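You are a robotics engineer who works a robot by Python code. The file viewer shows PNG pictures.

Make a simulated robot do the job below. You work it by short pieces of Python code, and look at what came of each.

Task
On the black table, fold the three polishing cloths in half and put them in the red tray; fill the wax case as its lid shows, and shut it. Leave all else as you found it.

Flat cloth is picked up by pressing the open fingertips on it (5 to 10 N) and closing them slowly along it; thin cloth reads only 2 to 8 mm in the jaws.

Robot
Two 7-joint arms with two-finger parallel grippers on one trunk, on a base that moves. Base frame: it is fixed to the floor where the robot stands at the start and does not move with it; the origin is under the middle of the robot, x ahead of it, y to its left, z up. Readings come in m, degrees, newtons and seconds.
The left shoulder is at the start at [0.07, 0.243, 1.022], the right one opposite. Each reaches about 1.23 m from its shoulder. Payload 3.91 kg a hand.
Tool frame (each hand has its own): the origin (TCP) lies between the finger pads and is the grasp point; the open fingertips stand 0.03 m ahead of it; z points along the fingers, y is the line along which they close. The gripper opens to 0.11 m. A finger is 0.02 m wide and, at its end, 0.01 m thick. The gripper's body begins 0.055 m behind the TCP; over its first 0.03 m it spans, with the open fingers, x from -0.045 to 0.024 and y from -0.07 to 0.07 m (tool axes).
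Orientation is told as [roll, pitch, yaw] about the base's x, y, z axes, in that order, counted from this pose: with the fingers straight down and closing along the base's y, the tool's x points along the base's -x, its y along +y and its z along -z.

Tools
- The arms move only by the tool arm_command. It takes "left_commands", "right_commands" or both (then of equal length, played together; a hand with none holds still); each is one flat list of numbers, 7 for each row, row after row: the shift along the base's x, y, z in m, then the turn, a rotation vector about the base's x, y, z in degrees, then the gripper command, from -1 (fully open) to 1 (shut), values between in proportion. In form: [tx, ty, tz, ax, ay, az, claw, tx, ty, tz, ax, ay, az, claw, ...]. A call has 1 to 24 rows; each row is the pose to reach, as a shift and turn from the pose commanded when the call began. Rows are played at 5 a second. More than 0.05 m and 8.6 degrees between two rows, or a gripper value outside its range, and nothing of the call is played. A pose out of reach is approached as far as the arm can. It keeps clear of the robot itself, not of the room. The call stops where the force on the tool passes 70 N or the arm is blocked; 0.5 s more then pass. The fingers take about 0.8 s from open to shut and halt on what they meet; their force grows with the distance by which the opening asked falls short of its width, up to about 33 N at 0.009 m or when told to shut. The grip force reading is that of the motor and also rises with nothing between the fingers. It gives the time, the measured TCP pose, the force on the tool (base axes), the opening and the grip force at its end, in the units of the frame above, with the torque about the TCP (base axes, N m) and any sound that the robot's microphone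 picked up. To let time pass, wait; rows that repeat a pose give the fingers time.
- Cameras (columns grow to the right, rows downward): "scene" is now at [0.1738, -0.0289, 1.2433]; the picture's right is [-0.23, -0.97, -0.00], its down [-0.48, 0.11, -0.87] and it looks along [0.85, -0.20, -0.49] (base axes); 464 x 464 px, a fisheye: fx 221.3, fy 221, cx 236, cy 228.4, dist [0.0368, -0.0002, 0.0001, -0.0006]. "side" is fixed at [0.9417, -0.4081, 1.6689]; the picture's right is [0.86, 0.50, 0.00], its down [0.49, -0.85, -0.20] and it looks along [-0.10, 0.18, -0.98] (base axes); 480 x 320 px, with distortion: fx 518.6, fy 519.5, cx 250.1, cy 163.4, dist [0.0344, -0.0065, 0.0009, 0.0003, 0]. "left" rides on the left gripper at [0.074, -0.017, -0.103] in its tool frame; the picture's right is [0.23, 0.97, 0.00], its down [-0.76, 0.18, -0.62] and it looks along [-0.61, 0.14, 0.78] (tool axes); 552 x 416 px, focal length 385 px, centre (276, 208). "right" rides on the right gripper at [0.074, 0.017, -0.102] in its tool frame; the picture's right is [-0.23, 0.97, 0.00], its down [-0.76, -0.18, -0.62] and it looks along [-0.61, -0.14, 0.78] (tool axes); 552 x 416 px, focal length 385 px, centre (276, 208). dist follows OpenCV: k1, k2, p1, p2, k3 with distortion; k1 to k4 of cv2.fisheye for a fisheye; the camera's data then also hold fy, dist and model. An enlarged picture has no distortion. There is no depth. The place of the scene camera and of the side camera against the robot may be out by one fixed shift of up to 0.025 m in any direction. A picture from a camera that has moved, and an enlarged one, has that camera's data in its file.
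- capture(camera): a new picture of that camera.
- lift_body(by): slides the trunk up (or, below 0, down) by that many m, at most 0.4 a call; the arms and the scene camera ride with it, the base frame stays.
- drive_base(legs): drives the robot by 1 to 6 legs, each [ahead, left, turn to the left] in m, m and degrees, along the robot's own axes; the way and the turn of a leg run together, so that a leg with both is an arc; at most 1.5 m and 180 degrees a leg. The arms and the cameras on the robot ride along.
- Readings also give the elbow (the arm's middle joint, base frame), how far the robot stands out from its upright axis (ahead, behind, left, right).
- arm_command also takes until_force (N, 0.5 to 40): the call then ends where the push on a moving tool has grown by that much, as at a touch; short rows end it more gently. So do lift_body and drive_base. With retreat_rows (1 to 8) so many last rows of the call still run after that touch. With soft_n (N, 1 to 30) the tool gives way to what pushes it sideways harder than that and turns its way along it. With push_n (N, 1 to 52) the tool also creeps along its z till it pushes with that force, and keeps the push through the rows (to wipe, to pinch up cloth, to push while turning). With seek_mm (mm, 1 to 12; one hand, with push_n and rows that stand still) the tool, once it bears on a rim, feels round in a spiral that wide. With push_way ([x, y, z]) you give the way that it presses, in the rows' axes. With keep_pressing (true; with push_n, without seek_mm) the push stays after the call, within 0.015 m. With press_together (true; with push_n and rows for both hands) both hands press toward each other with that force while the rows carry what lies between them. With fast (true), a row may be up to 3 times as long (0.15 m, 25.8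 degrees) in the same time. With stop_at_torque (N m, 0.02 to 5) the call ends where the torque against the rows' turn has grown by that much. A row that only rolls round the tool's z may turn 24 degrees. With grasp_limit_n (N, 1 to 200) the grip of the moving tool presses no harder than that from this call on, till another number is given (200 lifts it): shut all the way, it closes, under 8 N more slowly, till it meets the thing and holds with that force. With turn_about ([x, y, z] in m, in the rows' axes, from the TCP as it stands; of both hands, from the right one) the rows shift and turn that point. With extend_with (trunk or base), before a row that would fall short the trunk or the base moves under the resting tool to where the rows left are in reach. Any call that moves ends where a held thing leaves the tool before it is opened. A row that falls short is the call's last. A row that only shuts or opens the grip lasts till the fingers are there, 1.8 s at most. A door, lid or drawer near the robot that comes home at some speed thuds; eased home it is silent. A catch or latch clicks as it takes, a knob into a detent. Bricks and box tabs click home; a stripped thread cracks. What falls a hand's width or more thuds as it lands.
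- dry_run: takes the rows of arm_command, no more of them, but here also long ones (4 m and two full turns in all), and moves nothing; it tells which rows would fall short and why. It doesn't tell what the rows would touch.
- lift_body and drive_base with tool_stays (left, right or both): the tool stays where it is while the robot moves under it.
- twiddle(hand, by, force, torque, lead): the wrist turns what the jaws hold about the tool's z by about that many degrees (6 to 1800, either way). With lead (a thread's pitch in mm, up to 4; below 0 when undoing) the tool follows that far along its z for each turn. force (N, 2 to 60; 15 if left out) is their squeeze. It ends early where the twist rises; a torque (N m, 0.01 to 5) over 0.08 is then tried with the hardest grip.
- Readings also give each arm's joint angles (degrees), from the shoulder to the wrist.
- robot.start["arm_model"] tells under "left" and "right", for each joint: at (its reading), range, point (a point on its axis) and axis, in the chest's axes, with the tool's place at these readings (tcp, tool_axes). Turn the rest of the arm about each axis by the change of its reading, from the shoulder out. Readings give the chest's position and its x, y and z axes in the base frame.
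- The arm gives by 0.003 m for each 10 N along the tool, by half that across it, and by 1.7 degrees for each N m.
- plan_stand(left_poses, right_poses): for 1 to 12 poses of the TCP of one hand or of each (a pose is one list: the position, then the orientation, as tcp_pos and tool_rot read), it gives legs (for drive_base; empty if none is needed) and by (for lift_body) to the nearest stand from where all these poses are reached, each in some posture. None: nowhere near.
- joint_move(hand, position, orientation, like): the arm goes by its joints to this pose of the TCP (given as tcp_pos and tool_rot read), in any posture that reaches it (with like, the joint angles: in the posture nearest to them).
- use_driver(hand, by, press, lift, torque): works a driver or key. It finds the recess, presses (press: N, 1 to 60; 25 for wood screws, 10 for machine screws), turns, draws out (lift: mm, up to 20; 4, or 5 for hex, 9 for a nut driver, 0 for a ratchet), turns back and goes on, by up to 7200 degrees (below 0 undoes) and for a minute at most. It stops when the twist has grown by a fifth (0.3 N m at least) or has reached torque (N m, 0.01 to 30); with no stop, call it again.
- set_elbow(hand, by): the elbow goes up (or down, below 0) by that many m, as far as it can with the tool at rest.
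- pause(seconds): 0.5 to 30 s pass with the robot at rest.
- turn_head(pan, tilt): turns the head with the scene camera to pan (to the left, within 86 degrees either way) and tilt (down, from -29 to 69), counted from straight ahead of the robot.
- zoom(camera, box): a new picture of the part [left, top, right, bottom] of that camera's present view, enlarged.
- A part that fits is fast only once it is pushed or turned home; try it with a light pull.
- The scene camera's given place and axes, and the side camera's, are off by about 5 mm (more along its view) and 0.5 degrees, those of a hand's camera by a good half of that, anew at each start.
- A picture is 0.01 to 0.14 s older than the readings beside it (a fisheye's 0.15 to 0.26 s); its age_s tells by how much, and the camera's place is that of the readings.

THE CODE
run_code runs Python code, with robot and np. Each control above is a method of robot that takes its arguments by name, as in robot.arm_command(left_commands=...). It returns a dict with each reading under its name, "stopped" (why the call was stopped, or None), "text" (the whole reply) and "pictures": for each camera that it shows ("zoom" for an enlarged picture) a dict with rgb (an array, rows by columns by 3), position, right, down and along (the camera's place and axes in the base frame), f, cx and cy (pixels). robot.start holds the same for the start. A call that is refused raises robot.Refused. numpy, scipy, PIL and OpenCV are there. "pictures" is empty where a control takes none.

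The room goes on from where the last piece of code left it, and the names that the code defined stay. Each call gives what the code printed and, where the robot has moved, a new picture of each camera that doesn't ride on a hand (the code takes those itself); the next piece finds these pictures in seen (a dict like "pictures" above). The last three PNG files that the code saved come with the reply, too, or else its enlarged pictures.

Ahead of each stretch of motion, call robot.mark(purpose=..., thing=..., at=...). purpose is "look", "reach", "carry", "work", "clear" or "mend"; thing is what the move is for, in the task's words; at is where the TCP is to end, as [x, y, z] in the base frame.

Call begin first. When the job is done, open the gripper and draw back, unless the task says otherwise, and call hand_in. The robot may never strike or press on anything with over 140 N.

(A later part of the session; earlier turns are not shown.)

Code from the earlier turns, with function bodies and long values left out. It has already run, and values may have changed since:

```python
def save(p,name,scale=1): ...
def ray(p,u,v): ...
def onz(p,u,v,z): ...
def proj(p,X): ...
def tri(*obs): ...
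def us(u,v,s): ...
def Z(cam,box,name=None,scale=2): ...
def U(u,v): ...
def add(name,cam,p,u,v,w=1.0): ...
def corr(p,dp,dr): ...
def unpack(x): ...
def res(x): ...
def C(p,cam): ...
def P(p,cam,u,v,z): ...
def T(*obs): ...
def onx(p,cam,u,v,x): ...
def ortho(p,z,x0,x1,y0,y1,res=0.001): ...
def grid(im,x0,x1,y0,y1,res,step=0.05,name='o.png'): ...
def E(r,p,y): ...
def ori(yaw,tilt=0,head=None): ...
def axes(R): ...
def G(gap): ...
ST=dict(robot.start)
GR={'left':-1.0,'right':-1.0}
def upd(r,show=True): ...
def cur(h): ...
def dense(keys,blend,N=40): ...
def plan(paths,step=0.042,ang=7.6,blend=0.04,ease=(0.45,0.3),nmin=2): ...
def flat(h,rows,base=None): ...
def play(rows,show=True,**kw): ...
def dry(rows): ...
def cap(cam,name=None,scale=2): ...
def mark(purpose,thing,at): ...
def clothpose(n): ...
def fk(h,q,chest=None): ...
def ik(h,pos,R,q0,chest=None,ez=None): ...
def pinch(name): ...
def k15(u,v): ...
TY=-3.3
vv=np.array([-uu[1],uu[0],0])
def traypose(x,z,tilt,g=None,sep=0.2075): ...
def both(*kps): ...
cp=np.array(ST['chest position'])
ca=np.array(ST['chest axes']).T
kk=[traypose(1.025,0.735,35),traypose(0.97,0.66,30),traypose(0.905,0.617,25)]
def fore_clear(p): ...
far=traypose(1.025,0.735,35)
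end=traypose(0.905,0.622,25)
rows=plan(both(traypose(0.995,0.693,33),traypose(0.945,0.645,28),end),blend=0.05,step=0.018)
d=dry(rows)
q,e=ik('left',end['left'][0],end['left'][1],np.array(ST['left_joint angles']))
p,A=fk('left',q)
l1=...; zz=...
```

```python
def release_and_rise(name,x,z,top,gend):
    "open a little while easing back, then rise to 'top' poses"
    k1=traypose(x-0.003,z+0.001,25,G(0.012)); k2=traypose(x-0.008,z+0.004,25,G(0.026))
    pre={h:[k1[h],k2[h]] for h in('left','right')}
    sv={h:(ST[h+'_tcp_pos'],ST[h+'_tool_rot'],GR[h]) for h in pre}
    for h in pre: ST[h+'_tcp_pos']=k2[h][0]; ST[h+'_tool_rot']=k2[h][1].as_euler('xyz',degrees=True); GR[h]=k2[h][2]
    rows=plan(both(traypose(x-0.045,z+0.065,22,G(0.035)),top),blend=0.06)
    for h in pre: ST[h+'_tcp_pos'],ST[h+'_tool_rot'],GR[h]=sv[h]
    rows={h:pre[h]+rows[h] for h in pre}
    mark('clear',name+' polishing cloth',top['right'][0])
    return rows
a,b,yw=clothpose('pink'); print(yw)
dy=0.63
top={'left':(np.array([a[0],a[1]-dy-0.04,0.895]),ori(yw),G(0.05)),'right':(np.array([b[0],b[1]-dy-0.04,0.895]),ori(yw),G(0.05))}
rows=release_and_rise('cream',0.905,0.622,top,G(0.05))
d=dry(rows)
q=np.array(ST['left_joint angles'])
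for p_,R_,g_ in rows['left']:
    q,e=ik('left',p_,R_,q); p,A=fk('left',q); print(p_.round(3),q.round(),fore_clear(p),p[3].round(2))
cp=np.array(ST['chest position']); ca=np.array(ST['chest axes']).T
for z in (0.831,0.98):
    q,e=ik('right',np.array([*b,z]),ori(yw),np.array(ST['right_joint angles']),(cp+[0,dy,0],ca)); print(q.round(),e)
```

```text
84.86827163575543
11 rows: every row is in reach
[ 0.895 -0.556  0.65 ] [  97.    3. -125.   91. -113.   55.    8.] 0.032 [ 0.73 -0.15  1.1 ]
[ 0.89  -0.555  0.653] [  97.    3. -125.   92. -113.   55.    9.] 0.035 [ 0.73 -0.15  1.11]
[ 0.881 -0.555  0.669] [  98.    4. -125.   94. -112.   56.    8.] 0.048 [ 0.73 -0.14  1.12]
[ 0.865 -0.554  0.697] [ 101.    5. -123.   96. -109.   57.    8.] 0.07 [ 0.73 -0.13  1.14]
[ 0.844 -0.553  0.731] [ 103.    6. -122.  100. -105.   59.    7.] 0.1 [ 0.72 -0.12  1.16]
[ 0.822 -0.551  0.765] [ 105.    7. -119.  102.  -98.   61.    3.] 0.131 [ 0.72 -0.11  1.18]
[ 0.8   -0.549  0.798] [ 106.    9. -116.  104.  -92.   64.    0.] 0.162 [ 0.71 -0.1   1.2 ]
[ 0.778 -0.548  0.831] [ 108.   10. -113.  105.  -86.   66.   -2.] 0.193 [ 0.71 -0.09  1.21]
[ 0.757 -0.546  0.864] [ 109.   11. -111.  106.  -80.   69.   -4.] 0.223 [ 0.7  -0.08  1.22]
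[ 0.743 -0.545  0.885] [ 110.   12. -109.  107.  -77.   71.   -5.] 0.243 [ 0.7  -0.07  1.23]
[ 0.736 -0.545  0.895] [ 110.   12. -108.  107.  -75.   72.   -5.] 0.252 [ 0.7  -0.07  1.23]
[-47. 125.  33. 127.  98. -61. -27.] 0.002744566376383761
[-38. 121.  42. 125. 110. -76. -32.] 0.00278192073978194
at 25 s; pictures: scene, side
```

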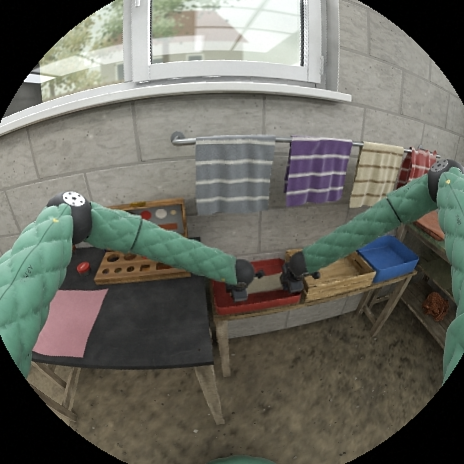

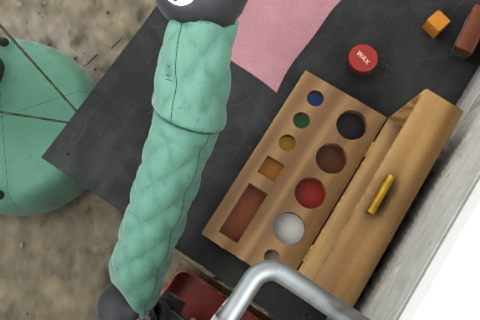

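```python
r=play(rows)
zz=Z('scene',[195,240,315,330],'zz.png',2)
r1=cap('right','r1.png',1.5)
```

```text
t 27.6 stopped: None
  left [ 0.7351 -0.545   0.8961] [ 0.   0.  84.7] F [ 0.  -0.1  0.2] gap 0.049 gf 0.2 elb [ 0.694 -0.064  1.241] q [ 111   12 -108  108  -74   71   -5]
  right [ 0.7176 -0.7503  0.8955] [ 0.   0.1 85.2] F [ 0.   0.1 -0.1] gap 0.0504 gf 0.0 elb [ 0.392 -1.047  1.337] q [-31 128  20 127 108 -59 -37]
   left joints allow a turn about the tool's z of: [170.0, -210.0] | right joints allow a turn about the tool's z of: [220.0, -140.0]
at 28 s; pictures: scene, side, zz.png, r1.png
```

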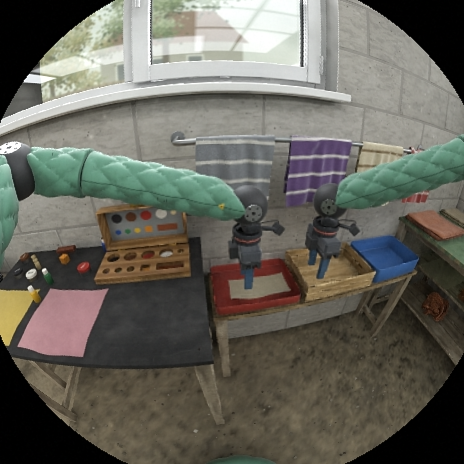

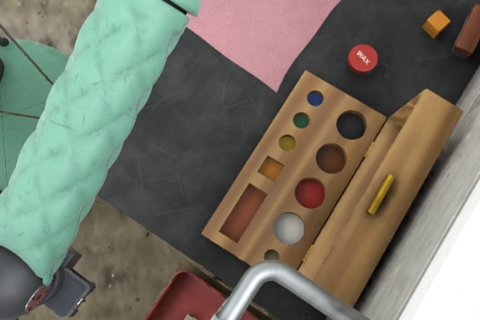

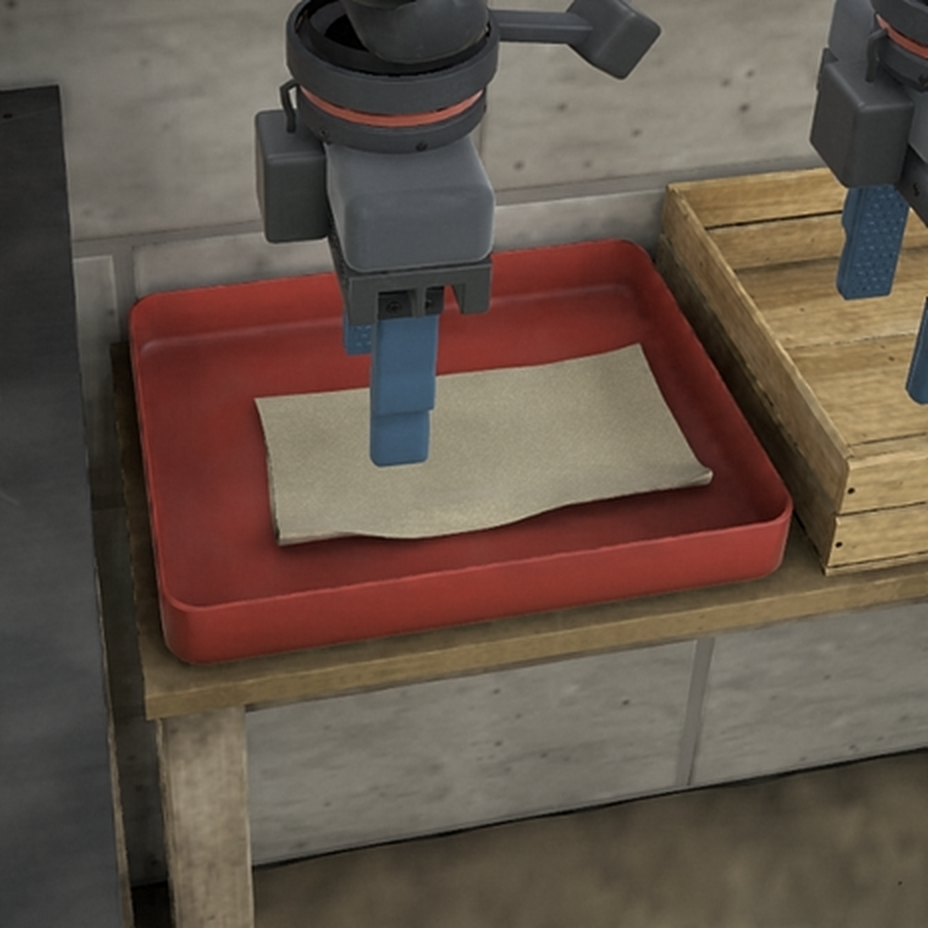

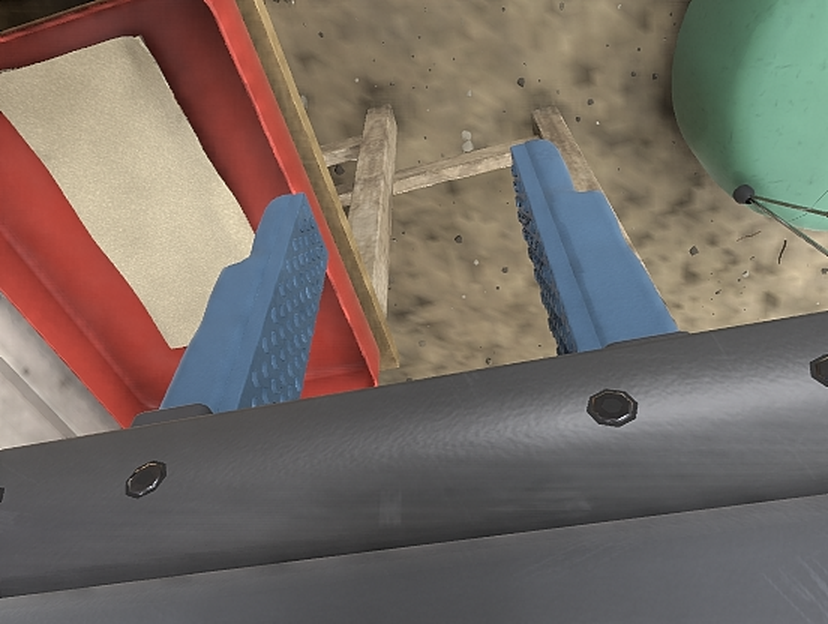

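```python
zz_c=zz
print([P(zz,'scene',u,v,0.612) for u,v in((255,398),(640,344),(712,480),(279,545))])
mark('reach','pink polishing cloth',[*b,0.838])
r=upd(robot.drive_base(legs=[[0.0,0.63,0]]))
print(ST['robot x, y, heading'])
l1=cap('left','l1.png',1.5); r1=cap('right','r1.png',1.5)
zz=Z('scene',[130,215,320,380],'zz.png',2)
```

```text
[array([ 1.0158, -0.5473,  0.612 ]), array([ 1.0053, -0.796 ,  0.612 ]), array([ 0.8879, -0.7884,  0.612 ]), array([ 0.9004, -0.5369,  0.612 ])]
t 31.5 stopped: None
  left [0.7373 0.0743 0.8959] [ 0.   0.  84.5] F [ 0.4 -0.1  0.3] gap 0.049 gf 0.1 elb [0.698 0.555 1.241] q [ 111   12 -108  108  -74   71   -5]
  right [ 0.7187 -0.1314  0.8957] [ 0.1  0.1 85. ] F [ 0.   0.1 -0.2] gap 0.0504 gf 0.1 elb [ 0.391 -0.427  1.337] q [-31 128  20 127 108 -59 -37]
[0.118, 0.237, -0.2]
at 32 s; pictures: scene, side, l1.png, r1.png, zz.png
```

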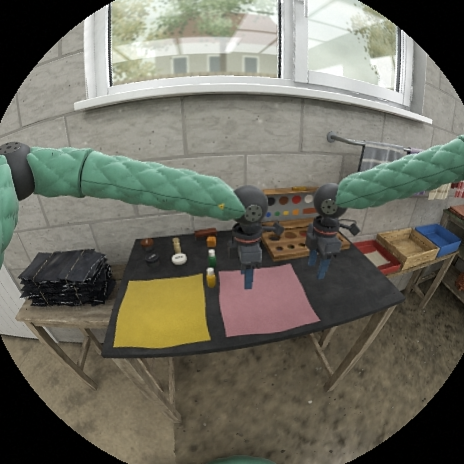

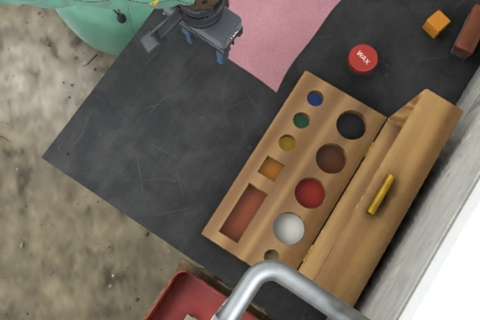

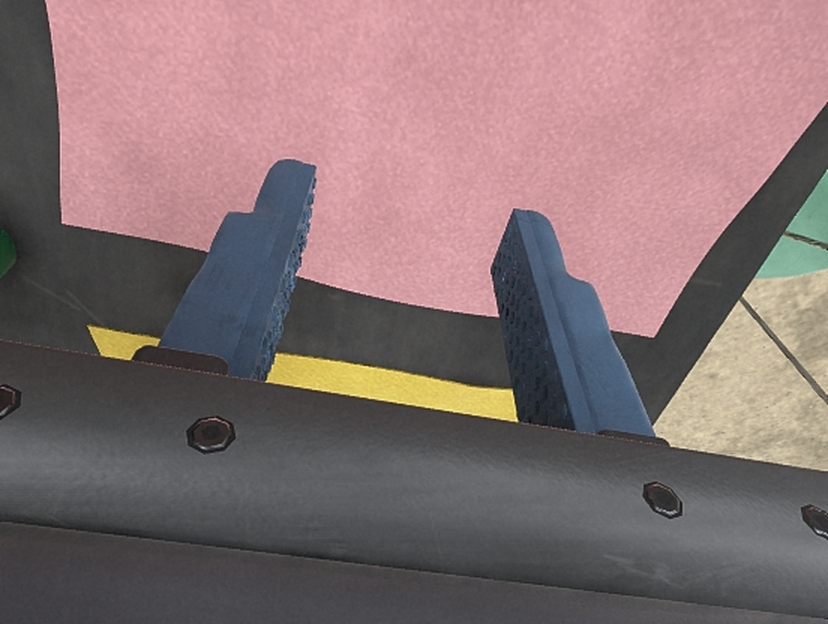

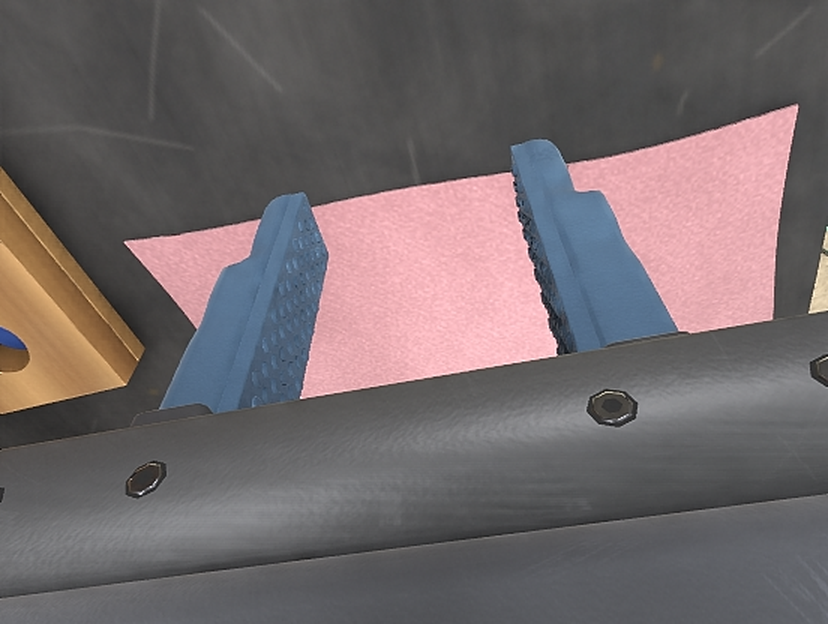

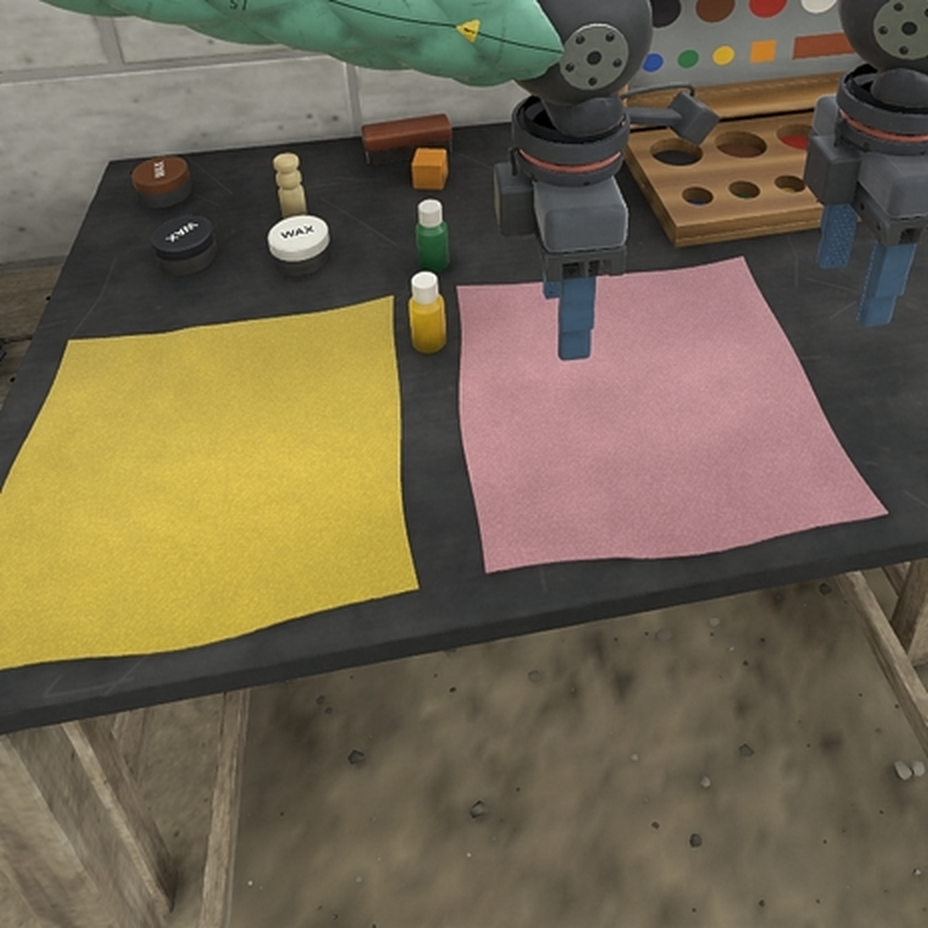

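```python
zz_p=zz; l_p=l1; r_p=r1
zc3=0.804
cs=[P(l1,'left',*k15(62,223),zc3),P(l1,'left',*k15(655,338),zc3),P(r1,'right',*k15(124,241),zc3),P(r1,'right',*k15(797,104),zc3)]
print(cs,(cs[0]+cs[1])/2,(cs[2]+cs[3])/2)
print([P(zz,'scene',u,v,zc3) for u,v in((457,286),(486,573),(744,257),(888,513))])
ok=np.linalg.norm(((cs[0]+cs[1])/2)[0]-0.738)<0.005 and abs(((cs[2]+cs[3])/2)[0]-0.716)<0.005
if ok:
    rows=plan({'left':[([*a,0.862],ori(yw),None),([*a,0.837],None,None)],'right':[([*b,0.862],ori(yw),None),([*b,0.837],None,None)]},step=0.03)
    r=play(rows)
    r=pinch('pink')
    l1=cap('left','l1.png',1.5); r1=cap('right','r1.png',1.5)
    zz=Z('scene',[170,235,320,350],'zz.png',2)
```

```text
[array([0.8665, 0.1284, 0.804 ]), array([0.6158, 0.1547, 0.804 ]), array([ 0.8393, -0.1274,  0.804 ]), array([ 0.5934, -0.1022,  0.804 ])] [0.7411 0.1416 0.804 ] [ 0.7164 -0.1148  0.804 ]
[array([0.8661, 0.1299, 0.804 ]), array([0.6156, 0.1559, 0.804 ]), array([ 0.8432, -0.118 ,  0.804 ]), array([ 0.5942, -0.0924,  0.804 ])]
t 33.0 stopped: None
  left [0.7359 0.1243 0.8372] [ 0.  -0.1 85. ] F [ 0.  -0.1  0.1] gap 0.049 gf 0.0 elb [0.699 0.593 1.215] q [ 108   16 -112  113  -80   68   -4]
  right [ 0.7169 -0.0812  0.8372] [ 0.1  0.  84.9] F [ 0.1  0.2 -0.2] gap 0.0504 gf 0.1 elb [ 0.458 -0.389  1.337] q [-39 134  23 128 104 -52 -28]
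   left joints allow a turn about the tool's z of: [160.0, -210.0] | right joints allow a turn about the tool's z of: [200.0, -140.0]
t 41.4 stopped: None
  left [0.7365 0.1243 0.8317] [-0.2  0.2 85. ] F [ 1.8 -2.   7.6] gap 0.006 gf 4.1 elb [0.701 0.593 1.21 ] q [ 108   16 -113  113  -81   68   -4]
  right [ 0.7172 -0.0817  0.8311] [ 0.1  0.  84.7] F [-0.4  1.9  4.2] gap 0.0024 gf 33.0 elb [ 0.461 -0.389  1.333] q [-40 134  23 128 103 -51 -28]
   left joints allow a turn about the tool's z of: [160.0, -210.0] | right joints allow a turn about the tool's z of: [200.0, -140.0]
at 41 s; pictures: scene, side, l1.png, r1.png, zz.png
```

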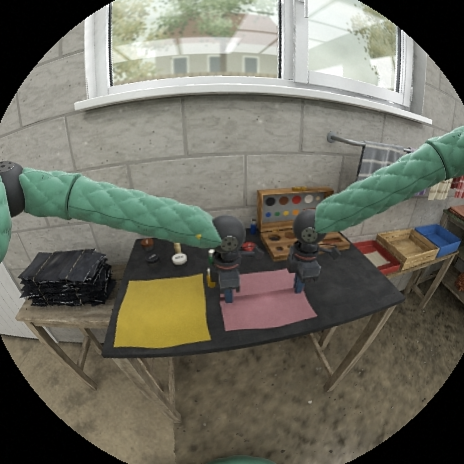

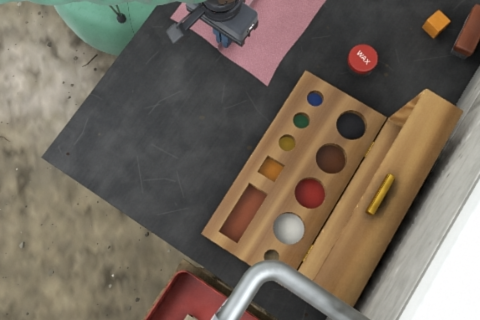

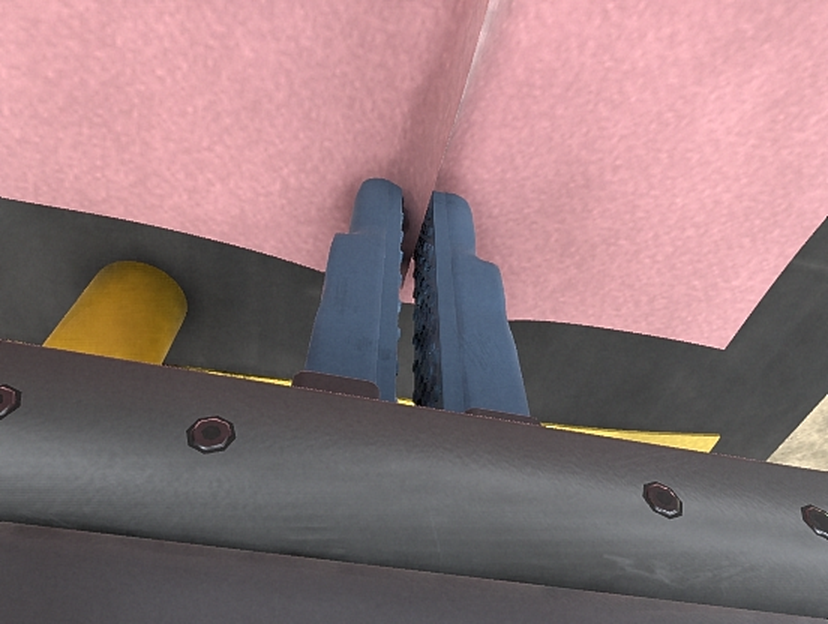

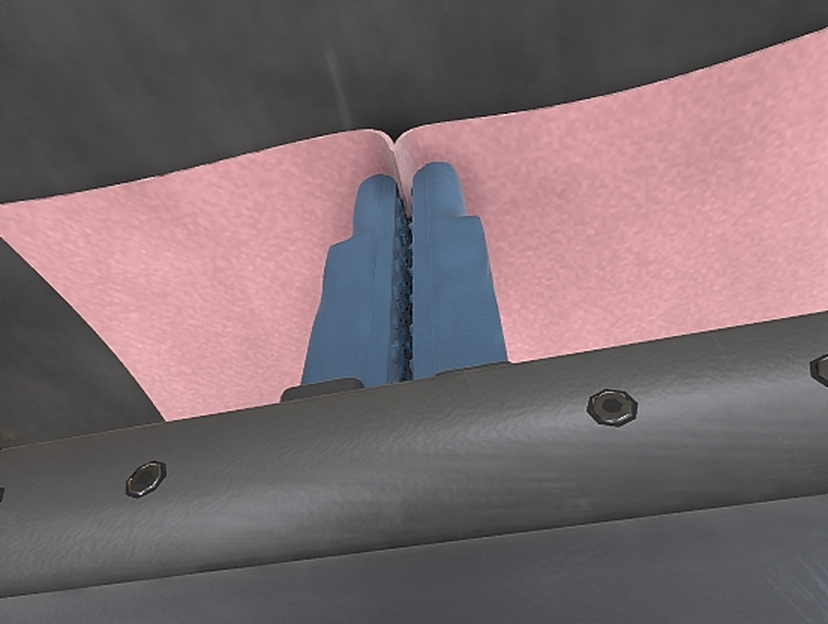

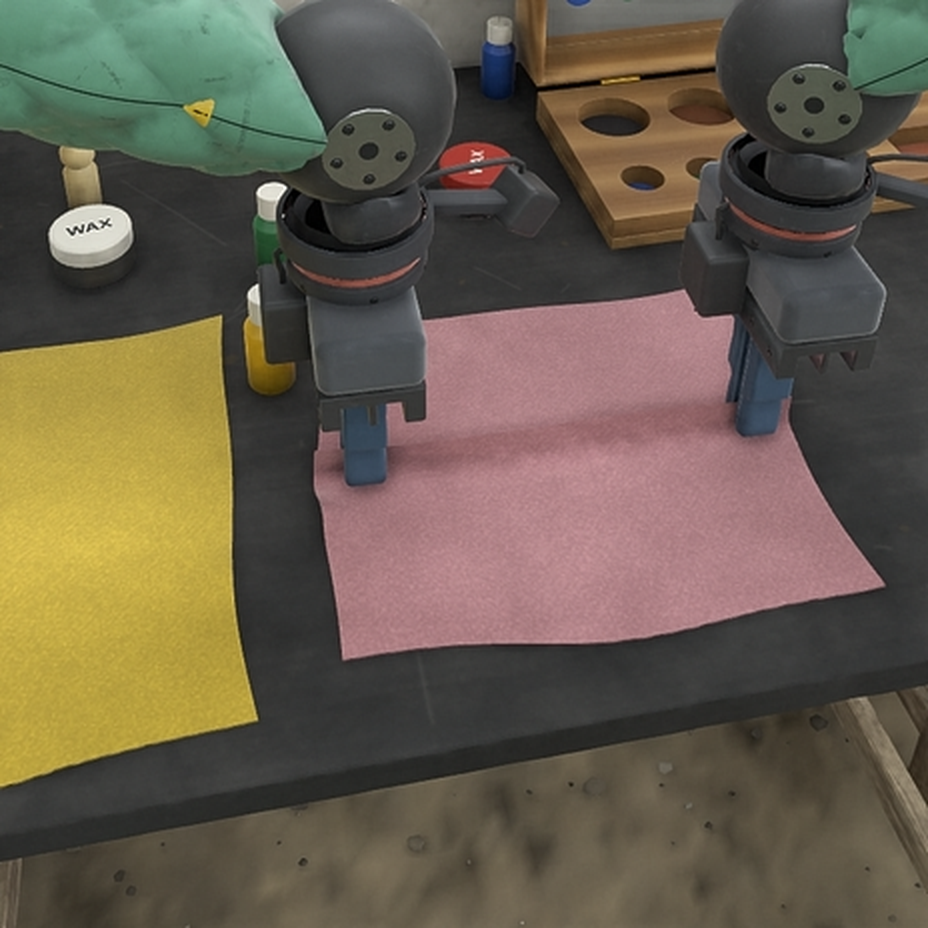

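```python
mark('work','pink polishing cloth',cur('left')[0])
r=upd(robot.arm_command(left_commands=[0,0,0.001,0,0,0,1, 0,0,0.001,0,0,0,1]))
l1=cap('left','l1.png',1.5)
```

```text
t 41.9 stopped: None
  left [0.7365 0.1243 0.8317] [-0.2  0.2 85. ] F [ 2.2 -2.   6.7] gap 0.006 gf 4.2 elb [0.701 0.593 1.21 ] q [ 108   16 -113  113  -81   68   -3]
  right [ 0.7172 -0.0817  0.8311] [ 0.1  0.  84.7] F [-0.1  1.9  5. ] gap 0.0024 gf 33.0 elb [ 0.461 -0.389  1.333] q [-40 134  23 128 103 -51 -28]
   left joints allow a turn about the tool's z of: [160.0, -210.0]
at 42 s; pictures: scene, side, l1.png
```

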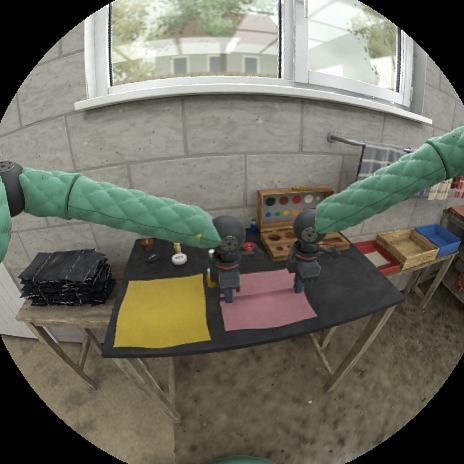

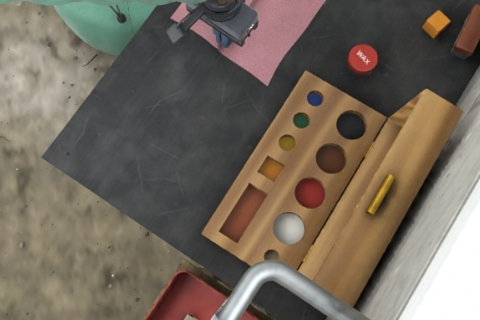

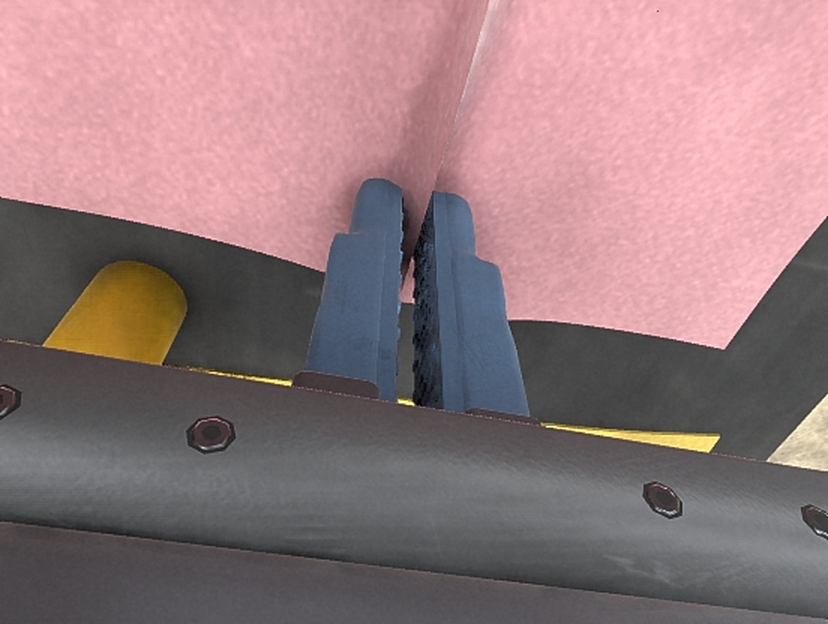

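```python
mark('mend','pink polishing cloth',cur('left')[0])
r=upd(robot.arm_command(left_commands=[0,0,0,0,0,0,1],grasp_limit_n=30))
print(r['text'])
```

```text
t 42.2 stopped: None
  left [0.7364 0.1243 0.8317] [-0.2  0.2 85. ] F [ 2.3 -2.1  6.8] gap 0.006 gf 3.7 elb [0.701 0.593 1.21 ] q [ 108   16 -113  113  -81   68   -3]
  right [ 0.7172 -0.0817  0.8311] [ 0.1  0.  84.7] F [-0.1  1.8  5.2] gap 0.0024 gf 32.6 elb [ 0.461 -0.389  1.333] q [-40 134  23 128 103 -51 -28]
   left joints allow a turn about the tool's z of: [160.0, -210.0]
time: 42.2
left_tcp_pos: [0.7364, 0.1243, 0.8317]
left_tool_rot: [-0.2, 0.2, 85.0]
left_ft_force: [2.3, -2.1, 6.8]
left_mean force: [2.21, -2.1, 6.68]
left_wrist_torque: [0.0, -0.04, -0.03]
left_finger_gap: 0.006
left_grasp_force: 3.7
left_joint angles: [108.0, 16.2, -112.6, 112.6, -80.6, 67.5, -3.4]
left_elbow: [0.701, 0.593, 1.21]
right_tcp_pos: [0.7172, -0.0817, 0.8311]
right_tool_rot: [0.1, 0.0, 84.7]
right_ft_force: [-0.1, 1.8, 5.2]
right_mean force: [-0.16, 1.91, 5.18]
right_wrist_torque: [0.0, 0.02, 0.02]
right_finger_gap: 0.0024
right_grasp_force: 32.6
right_joint angles: [-40.1, 133.8, 22.7, 127.8, 103.3, -51.2, -27.8]
right_elbow: [0.461, -0.389, 1.333]
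left joints allow a turn about the tool's z of: [160.0, -210.0]
trunk travel left (down, up): [-0.506, 0.434]
robot x, y, heading: [0.1179, 0.2368, -0.3]
stands out: [0.69, 0.27, 0.44, 0.72]
chest position: [0.1301, 0.2332, 1.0601]
chest axes: [[0.9999, -0.0063, -0.0085], [0.0063, 1.0, 0.0025], [0.0085, -0.0025, 1.0]]
head pan, tilt: [-13.1, 29.0]
at 42 s; pictures: scene, side
```

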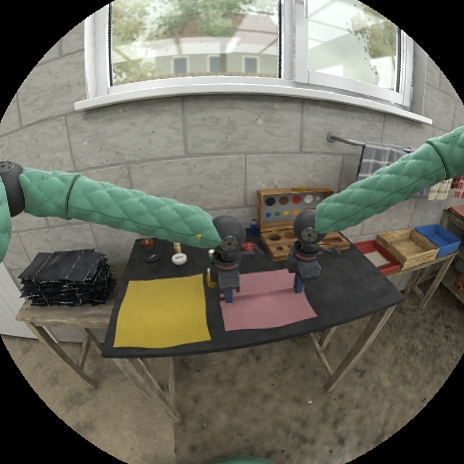

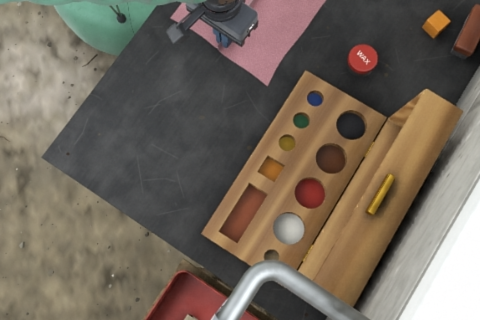

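```python
mark('mend','pink polishing cloth',cur('left')[0])
r=upd(robot.arm_command(left_commands=[0,0,0,0,0,0,G(0.014), 0,0,0,0,0,0,1.0],grasp_limit_n=200))
l1=cap('left','l1.png',1.5)
```

```text
t 49.0 stopped: None
  left [0.7374 0.1244 0.832 ] [-0.2 -0.1 84.9] F [ 0.1 -0.5  1.4] gap 0.0024 gf 33.0 elb [0.701 0.592 1.211] q [ 108   16 -113  112  -80   68   -4]
  right [ 0.7172 -0.0818  0.8311] [ 0.1  0.  84.7] F [-0.5  1.9  5.3] gap 0.0024 gf 32.4 elb [ 0.461 -0.389  1.333] q [-40 134  23 128 103 -51 -28]
   left joints allow a turn about the tool's z of: [160.0, -210.0]
at 49 s; pictures: scene, side, l1.png
```

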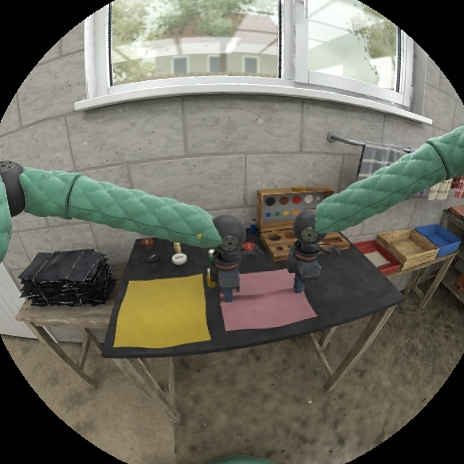

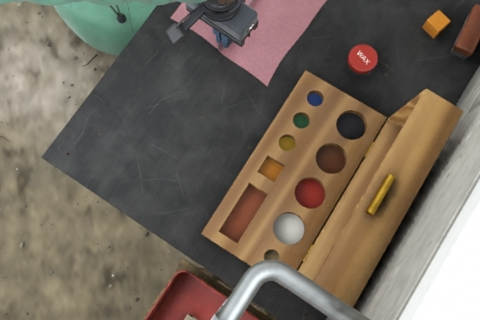

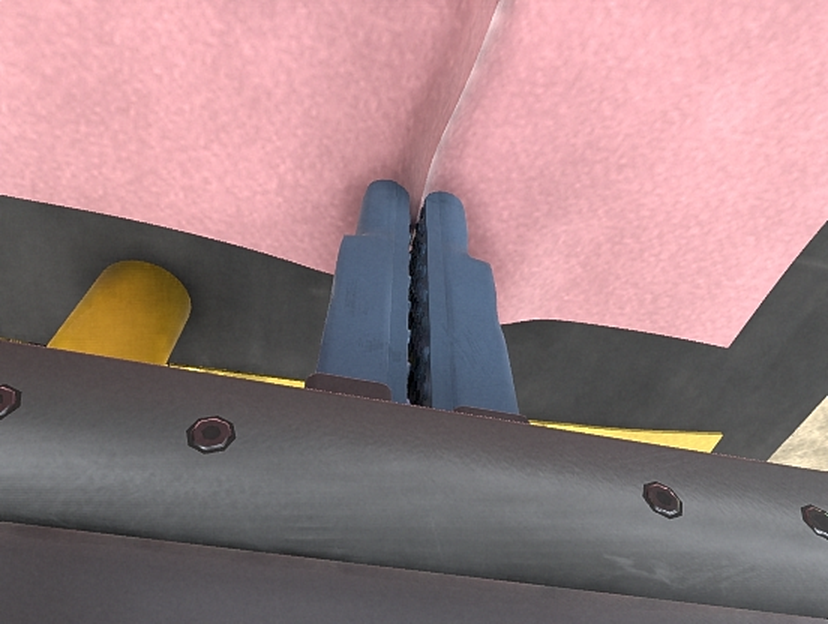

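```python
def lift_cloth(name,shift,z=0.967):
    pl,Rl=cur('left'); pr,Rr=cur('right'); mid=(pl+pr)/2; sep=np.linalg.norm((pl-pr)[:2])
    m2=np.array([mid[0]+shift[0],mid[1]+shift[1],z]); R=ori(90+TY)
    up=np.array([0,-0.004,0.10])
    paths={'left':[(pl+up,None,None),(m2+vv*sep/2,R,None)],'right':[(pr+up,None,None),(m2-vv*sep/2,R,None)]}
    mark('work',name+' polishing cloth',m2-vv*sep/2)
    return plan(paths,step=0.026,blend=0.03),sep
rows,sep=lift_cloth('pink',(0.02,-0.04))
d=dry(rows)
if 'every row' in d['text']:
    r=play(rows)
    r1=cap('right','r1.png',1.5)
    zz=Z('scene',[170,170,320,320],'zz.png',2)
```

```text
8 rows: every row is in reach
t 51.2 stopped: None
  left [0.7518 0.0848 0.9646] [ 0.2  0.2 86.5] F [ 0.4 -0.1  0.1] gap 0.0024 gf 33.1 elb [0.682 0.574 1.272] q [ 114   14 -105  107  -70   75   -6]
  right [ 0.7417 -0.1221  0.9646] [-0.2  0.  87. ] F [ 0.   0.4 -0.5] gap 0.0024 gf 32.9 elb [ 0.381 -0.421  1.353] q [-28 129  25 123 115 -65 -42]
   left joints allow a turn about the tool's z of: [170.0, -220.0] | right joints allow a turn about the tool's z of: [220.0, -130.0]
at 52 s; pictures: scene, side, r1.png, zz.png
```

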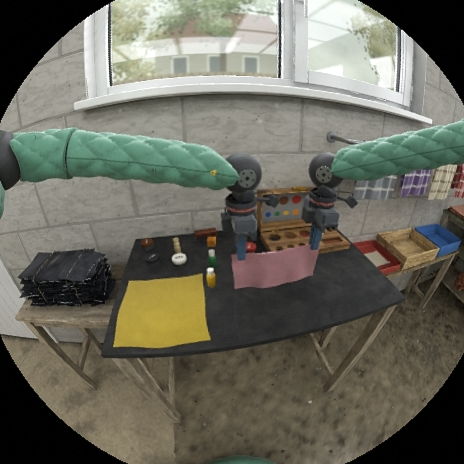

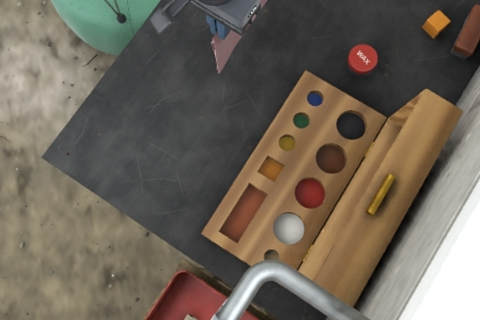

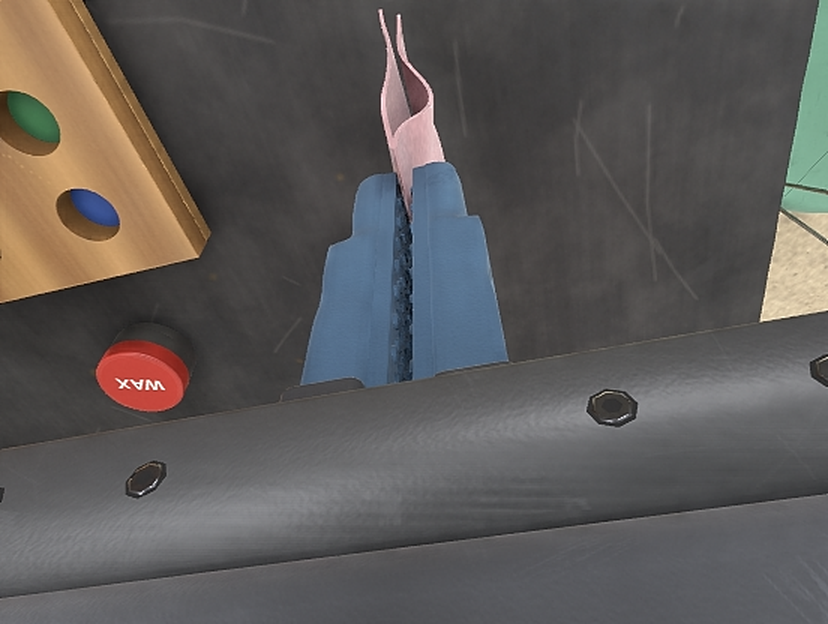

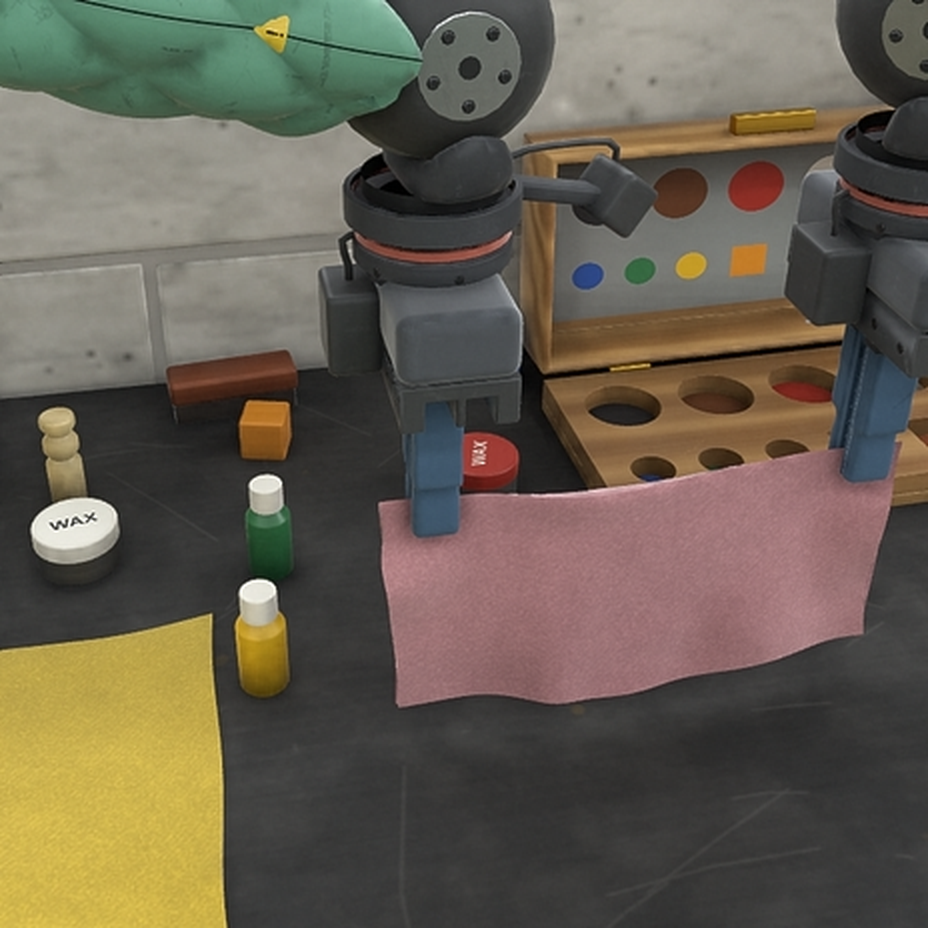

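```python
zz_p2=zz
def to_tray(name,dz,sep):
    far=traypose(1.025,0.735+dz,35,sep=sep); end=traypose(0.907,0.622+dz,25,sep=sep)
    r1_=plan(both(traypose(0.875,0.81,20,sep=sep),far),blend=0.09)
    sv={h:(ST[h+'_tcp_pos'],ST[h+'_tool_rot']) for h in far}
    for h in far: ST[h+'_tcp_pos']=far[h][0]; ST[h+'_tool_rot']=far[h][1].as_euler('xyz',degrees=True)
    r2_=plan(both(traypose(0.996,0.693+dz,33,sep=sep),traypose(0.946,0.645+dz,28,sep=sep),end),blend=0.05,step=0.018)
    for h in far: ST[h+'_tcp_pos'],ST[h+'_tool_rot']=sv[h]
    return r1_,r2_,end
end=traypose(0.907,0.626,25)
mark('carry','pink polishing cloth',end['right'][0])
r=upd(robot.drive_base(legs=[[0.0,-0.625,0]])); print(ST['robot x, y, heading'])
ra,rb,end=to_tray('pink',0.004,sep)
d=dry({h:ra[h]+rb[h] for h in ra})
if 'every row' in d['text']:
    r=play(ra)
    q,e=ik('left',end['left'][0],end['left'][1],np.array(ST['left_joint angles'])); p,A=fk('left',q); print(q.round(),p[3],fore_clear(p))
    r1=cap('right','r1.png',1.5)
    if fore_clear(p)>0.022 and not r['stopped'] and max(ST['left_finger_gap'],ST['right_finger_gap'])<0.004:
        r=play(rb)
        r1=cap('right','r2.png',1.5); l1=cap('left','l1.png',1.5)
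```

```text
t 56.1 stopped: None
  left [ 0.7479 -0.5381  0.9647] [ 0.2  0.3 86.5] F [ 0.6 -0.3  0.2] gap 0.0024 gf 33.0 elb [ 0.679 -0.049  1.272] q [ 114   14 -105  107  -70   75   -6]
  right [ 0.7374 -0.745   0.965 ] [-0.2  0.1 86.9] F [ 0.2  0.7 -0.2] gap 0.0024 gf 32.8 elb [ 0.377 -1.045  1.353] q [-28 129  25 123 115 -65 -42]
[0.1163, -0.3887, -0.3]
21 rows: every row is in reach
t 58.8 stopped: None
  left [ 1.0128 -0.5626  0.7632] [-35.2   0.   86.6] F [-0.7 -2.1 -0.1] gap 0.0024 gf 32.9 elb [ 0.722 -0.144  1.16 ] q [ 103    4 -122   84 -114   54    2]
  right [ 1.0016 -0.7704  0.763 ] [-35.1  -0.1  86.9] F [ 0.4 -0.2 -0.5] gap 0.0024 gf 32.8 elb [ 0.559 -0.978  1.243] q [-60 138  29 101  61 -31  -9]
   left joints allow a turn about the tool's z of: [180.0, -210.0] | right joints allow a turn about the tool's z of: [190.0, -170.0]
[  97.    4. -125.   91. -113.   55.    7.] [ 0.7319 -0.1439  1.102 ] 0.034
t 62.3 stopped: None
  left [ 0.9005 -0.557   0.6535] [-25.   -0.2  86.6] F [-0.1 -0.9 -0.2] gap 0.0024 gf 32.6 elb [ 0.729 -0.141  1.111] q [  98    4 -125   92 -113   55    8]
  right [ 0.889  -0.7623  0.6536] [-24.9   0.2  86.6] F [ 0.2 -0.4 -0.4] gap 0.0024 gf 33.2 elb [ 0.559 -0.998  1.199] q [-65 136  27 109  57 -34  -4]
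   left joints allow a turn about the tool's z of: [180.0, -210.0] | right joints allow a turn about the tool's z of: [170.0, -180.0]
at 62 s; pictures: scene, side, r1.png, r2.png, l1.png
```

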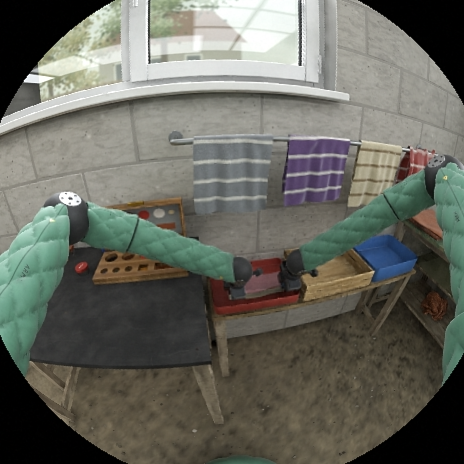

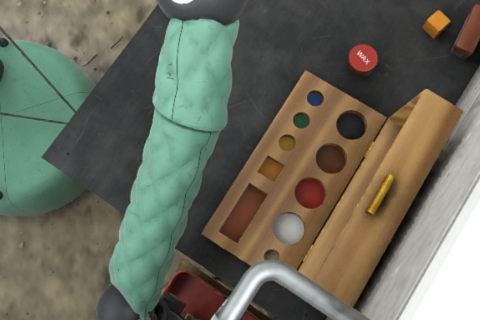

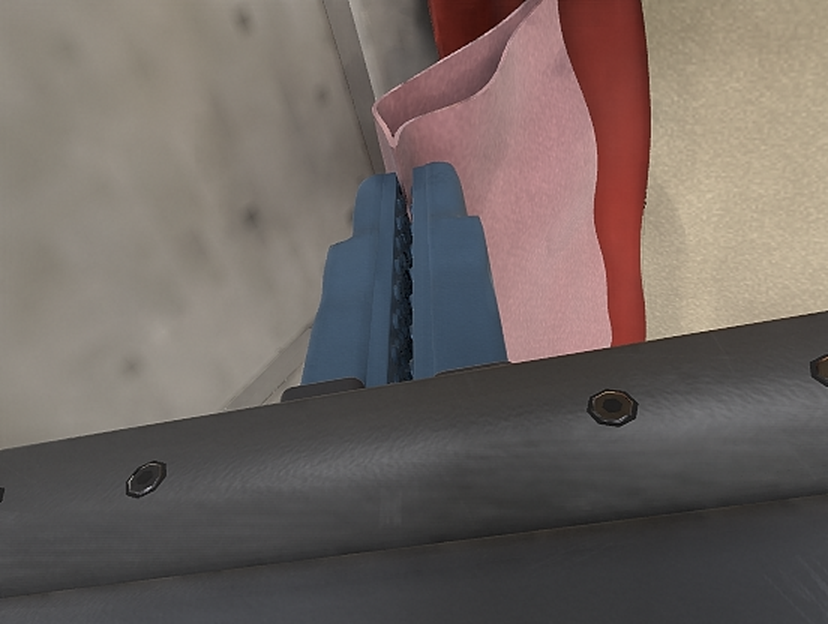

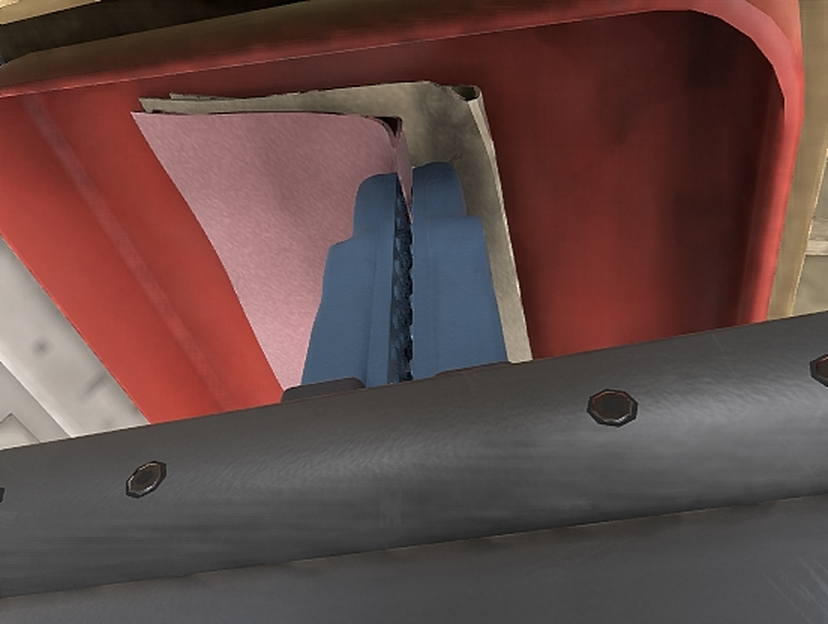

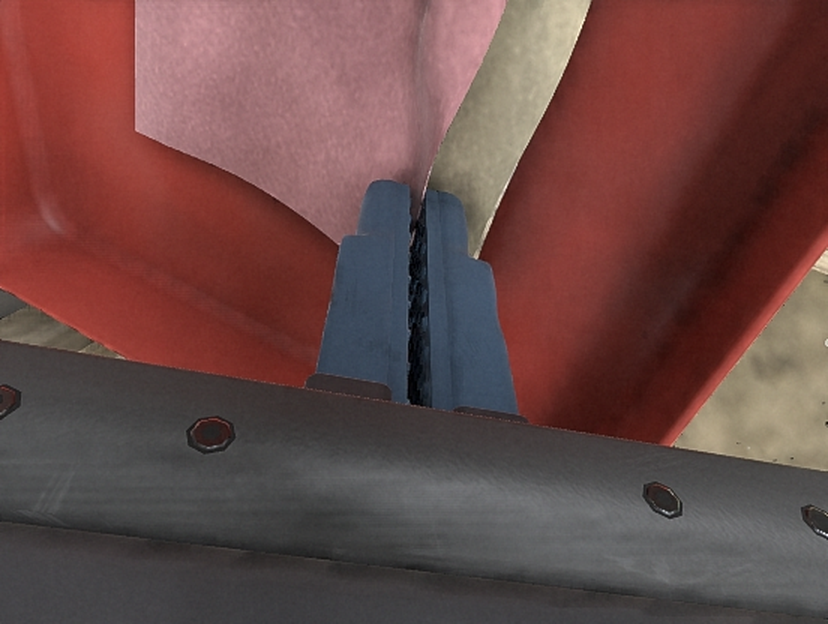

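```python
def release_and_rise(name,x,z,top,sep=0.2075):
    k1=traypose(x-0.003,z+0.003,25,G(0.013),sep); k2=traypose(x-0.008,z+0.008,25,G(0.026),sep)
    pre={h:[k1[h],k2[h]] for h in('left','right')}
    sv={h:(ST[h+'_tcp_pos'],ST[h+'_tool_rot'],GR[h]) for h in pre}
    for h in pre: ST[h+'_tcp_pos']=k2[h][0]; ST[h+'_tool_rot']=k2[h][1].as_euler('xyz',degrees=True); GR[h]=k2[h][2]
    rows=plan(both(traypose(x-0.045,z+0.068,22,G(0.035),sep),top),blend=0.06)
    for h in pre: ST[h+'_tcp_pos'],ST[h+'_tool_rot'],GR[h]=sv[h]
    mark('clear',name+' polishing cloth',top['right'][0])
    return {h:pre[h]+rows[h] for h in pre}
print([P(zz_p,'scene',u,v,zc3) for u,v in((393,296),(418,589),(68,340))])
a,b,yw=clothpose('yellow'); dy=0.92
top={'left':(np.array([a[0],a[1]-dy-0.04,0.912]),ori(yw),G(0.05)),'right':(np.array([b[0],b[1]-dy-0.04,0.912]),ori(yw),G(0.05))}
rows=release_and_rise('pink',0.907,0.626,top,sep)
d=dry(rows)
if 'every row' in d['text']:
    r=play(rows)
    zz=Z('scene',[195,240,315,330],'zt.png',2)
    if not r['stopped']:
        mark('reach','yellow polishing cloth',[*b,0.837])
        r=upd(robot.drive_base(legs=[[0.0,dy,0]])); print(ST['robot x, y, heading'])
        l1=cap('left','l1.png',1.5)
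        zz=Z('scene',[190,190,380,370],'zz.png',2)
```

```text
[array([0.8667, 0.1829, 0.804 ]), array([0.6156, 0.1954, 0.804 ]), array([0.877 , 0.4314, 0.804 ])]
11 rows: every row is in reach
t 64.9 stopped: None
  left [ 0.7458 -0.5423  0.9122] [ 0.1  0.2 88.4] F [ 0.4 -0.1  0.4] gap 0.0504 gf 0.0 elb [ 0.692 -0.057  1.241] q [ 111   14 -107  108  -74   73   -2]
  right [ 0.7391 -0.7487  0.9115] [ 0.   0.1 88.4] F [ 0.5 -0.1  0.1] gap 0.0488 gf 0.1 elb [ 0.401 -1.038  1.347] q [-32 130  22 124 111 -60 -42]
   left joints allow a turn about the tool's z of: [170.0, -210.0] | right joints allow a turn about the tool's z of: [220.0, -130.0]
t 69.7 stopped: None
  left [0.7592 0.3696 0.9115] [ 0.2  0.2 87.4] F [ 0.   0.  -0.1] gap 0.0504 gf 0.1 elb [0.714 0.854 1.241] q [ 111   13 -107  107  -74   73   -2]
  right [0.7486 0.1627 0.9112] [ 0.1 -0.1 87.3] F [0.2 0.  0. ] gap 0.0488 gf 0.1 elb [ 0.403 -0.121  1.346] q [-32 130  22 124 111 -60 -42]
[0.1292, 0.5338, -1.5]
at 70 s; pictures: scene, side, zt.png, l1.png, zz.png
```

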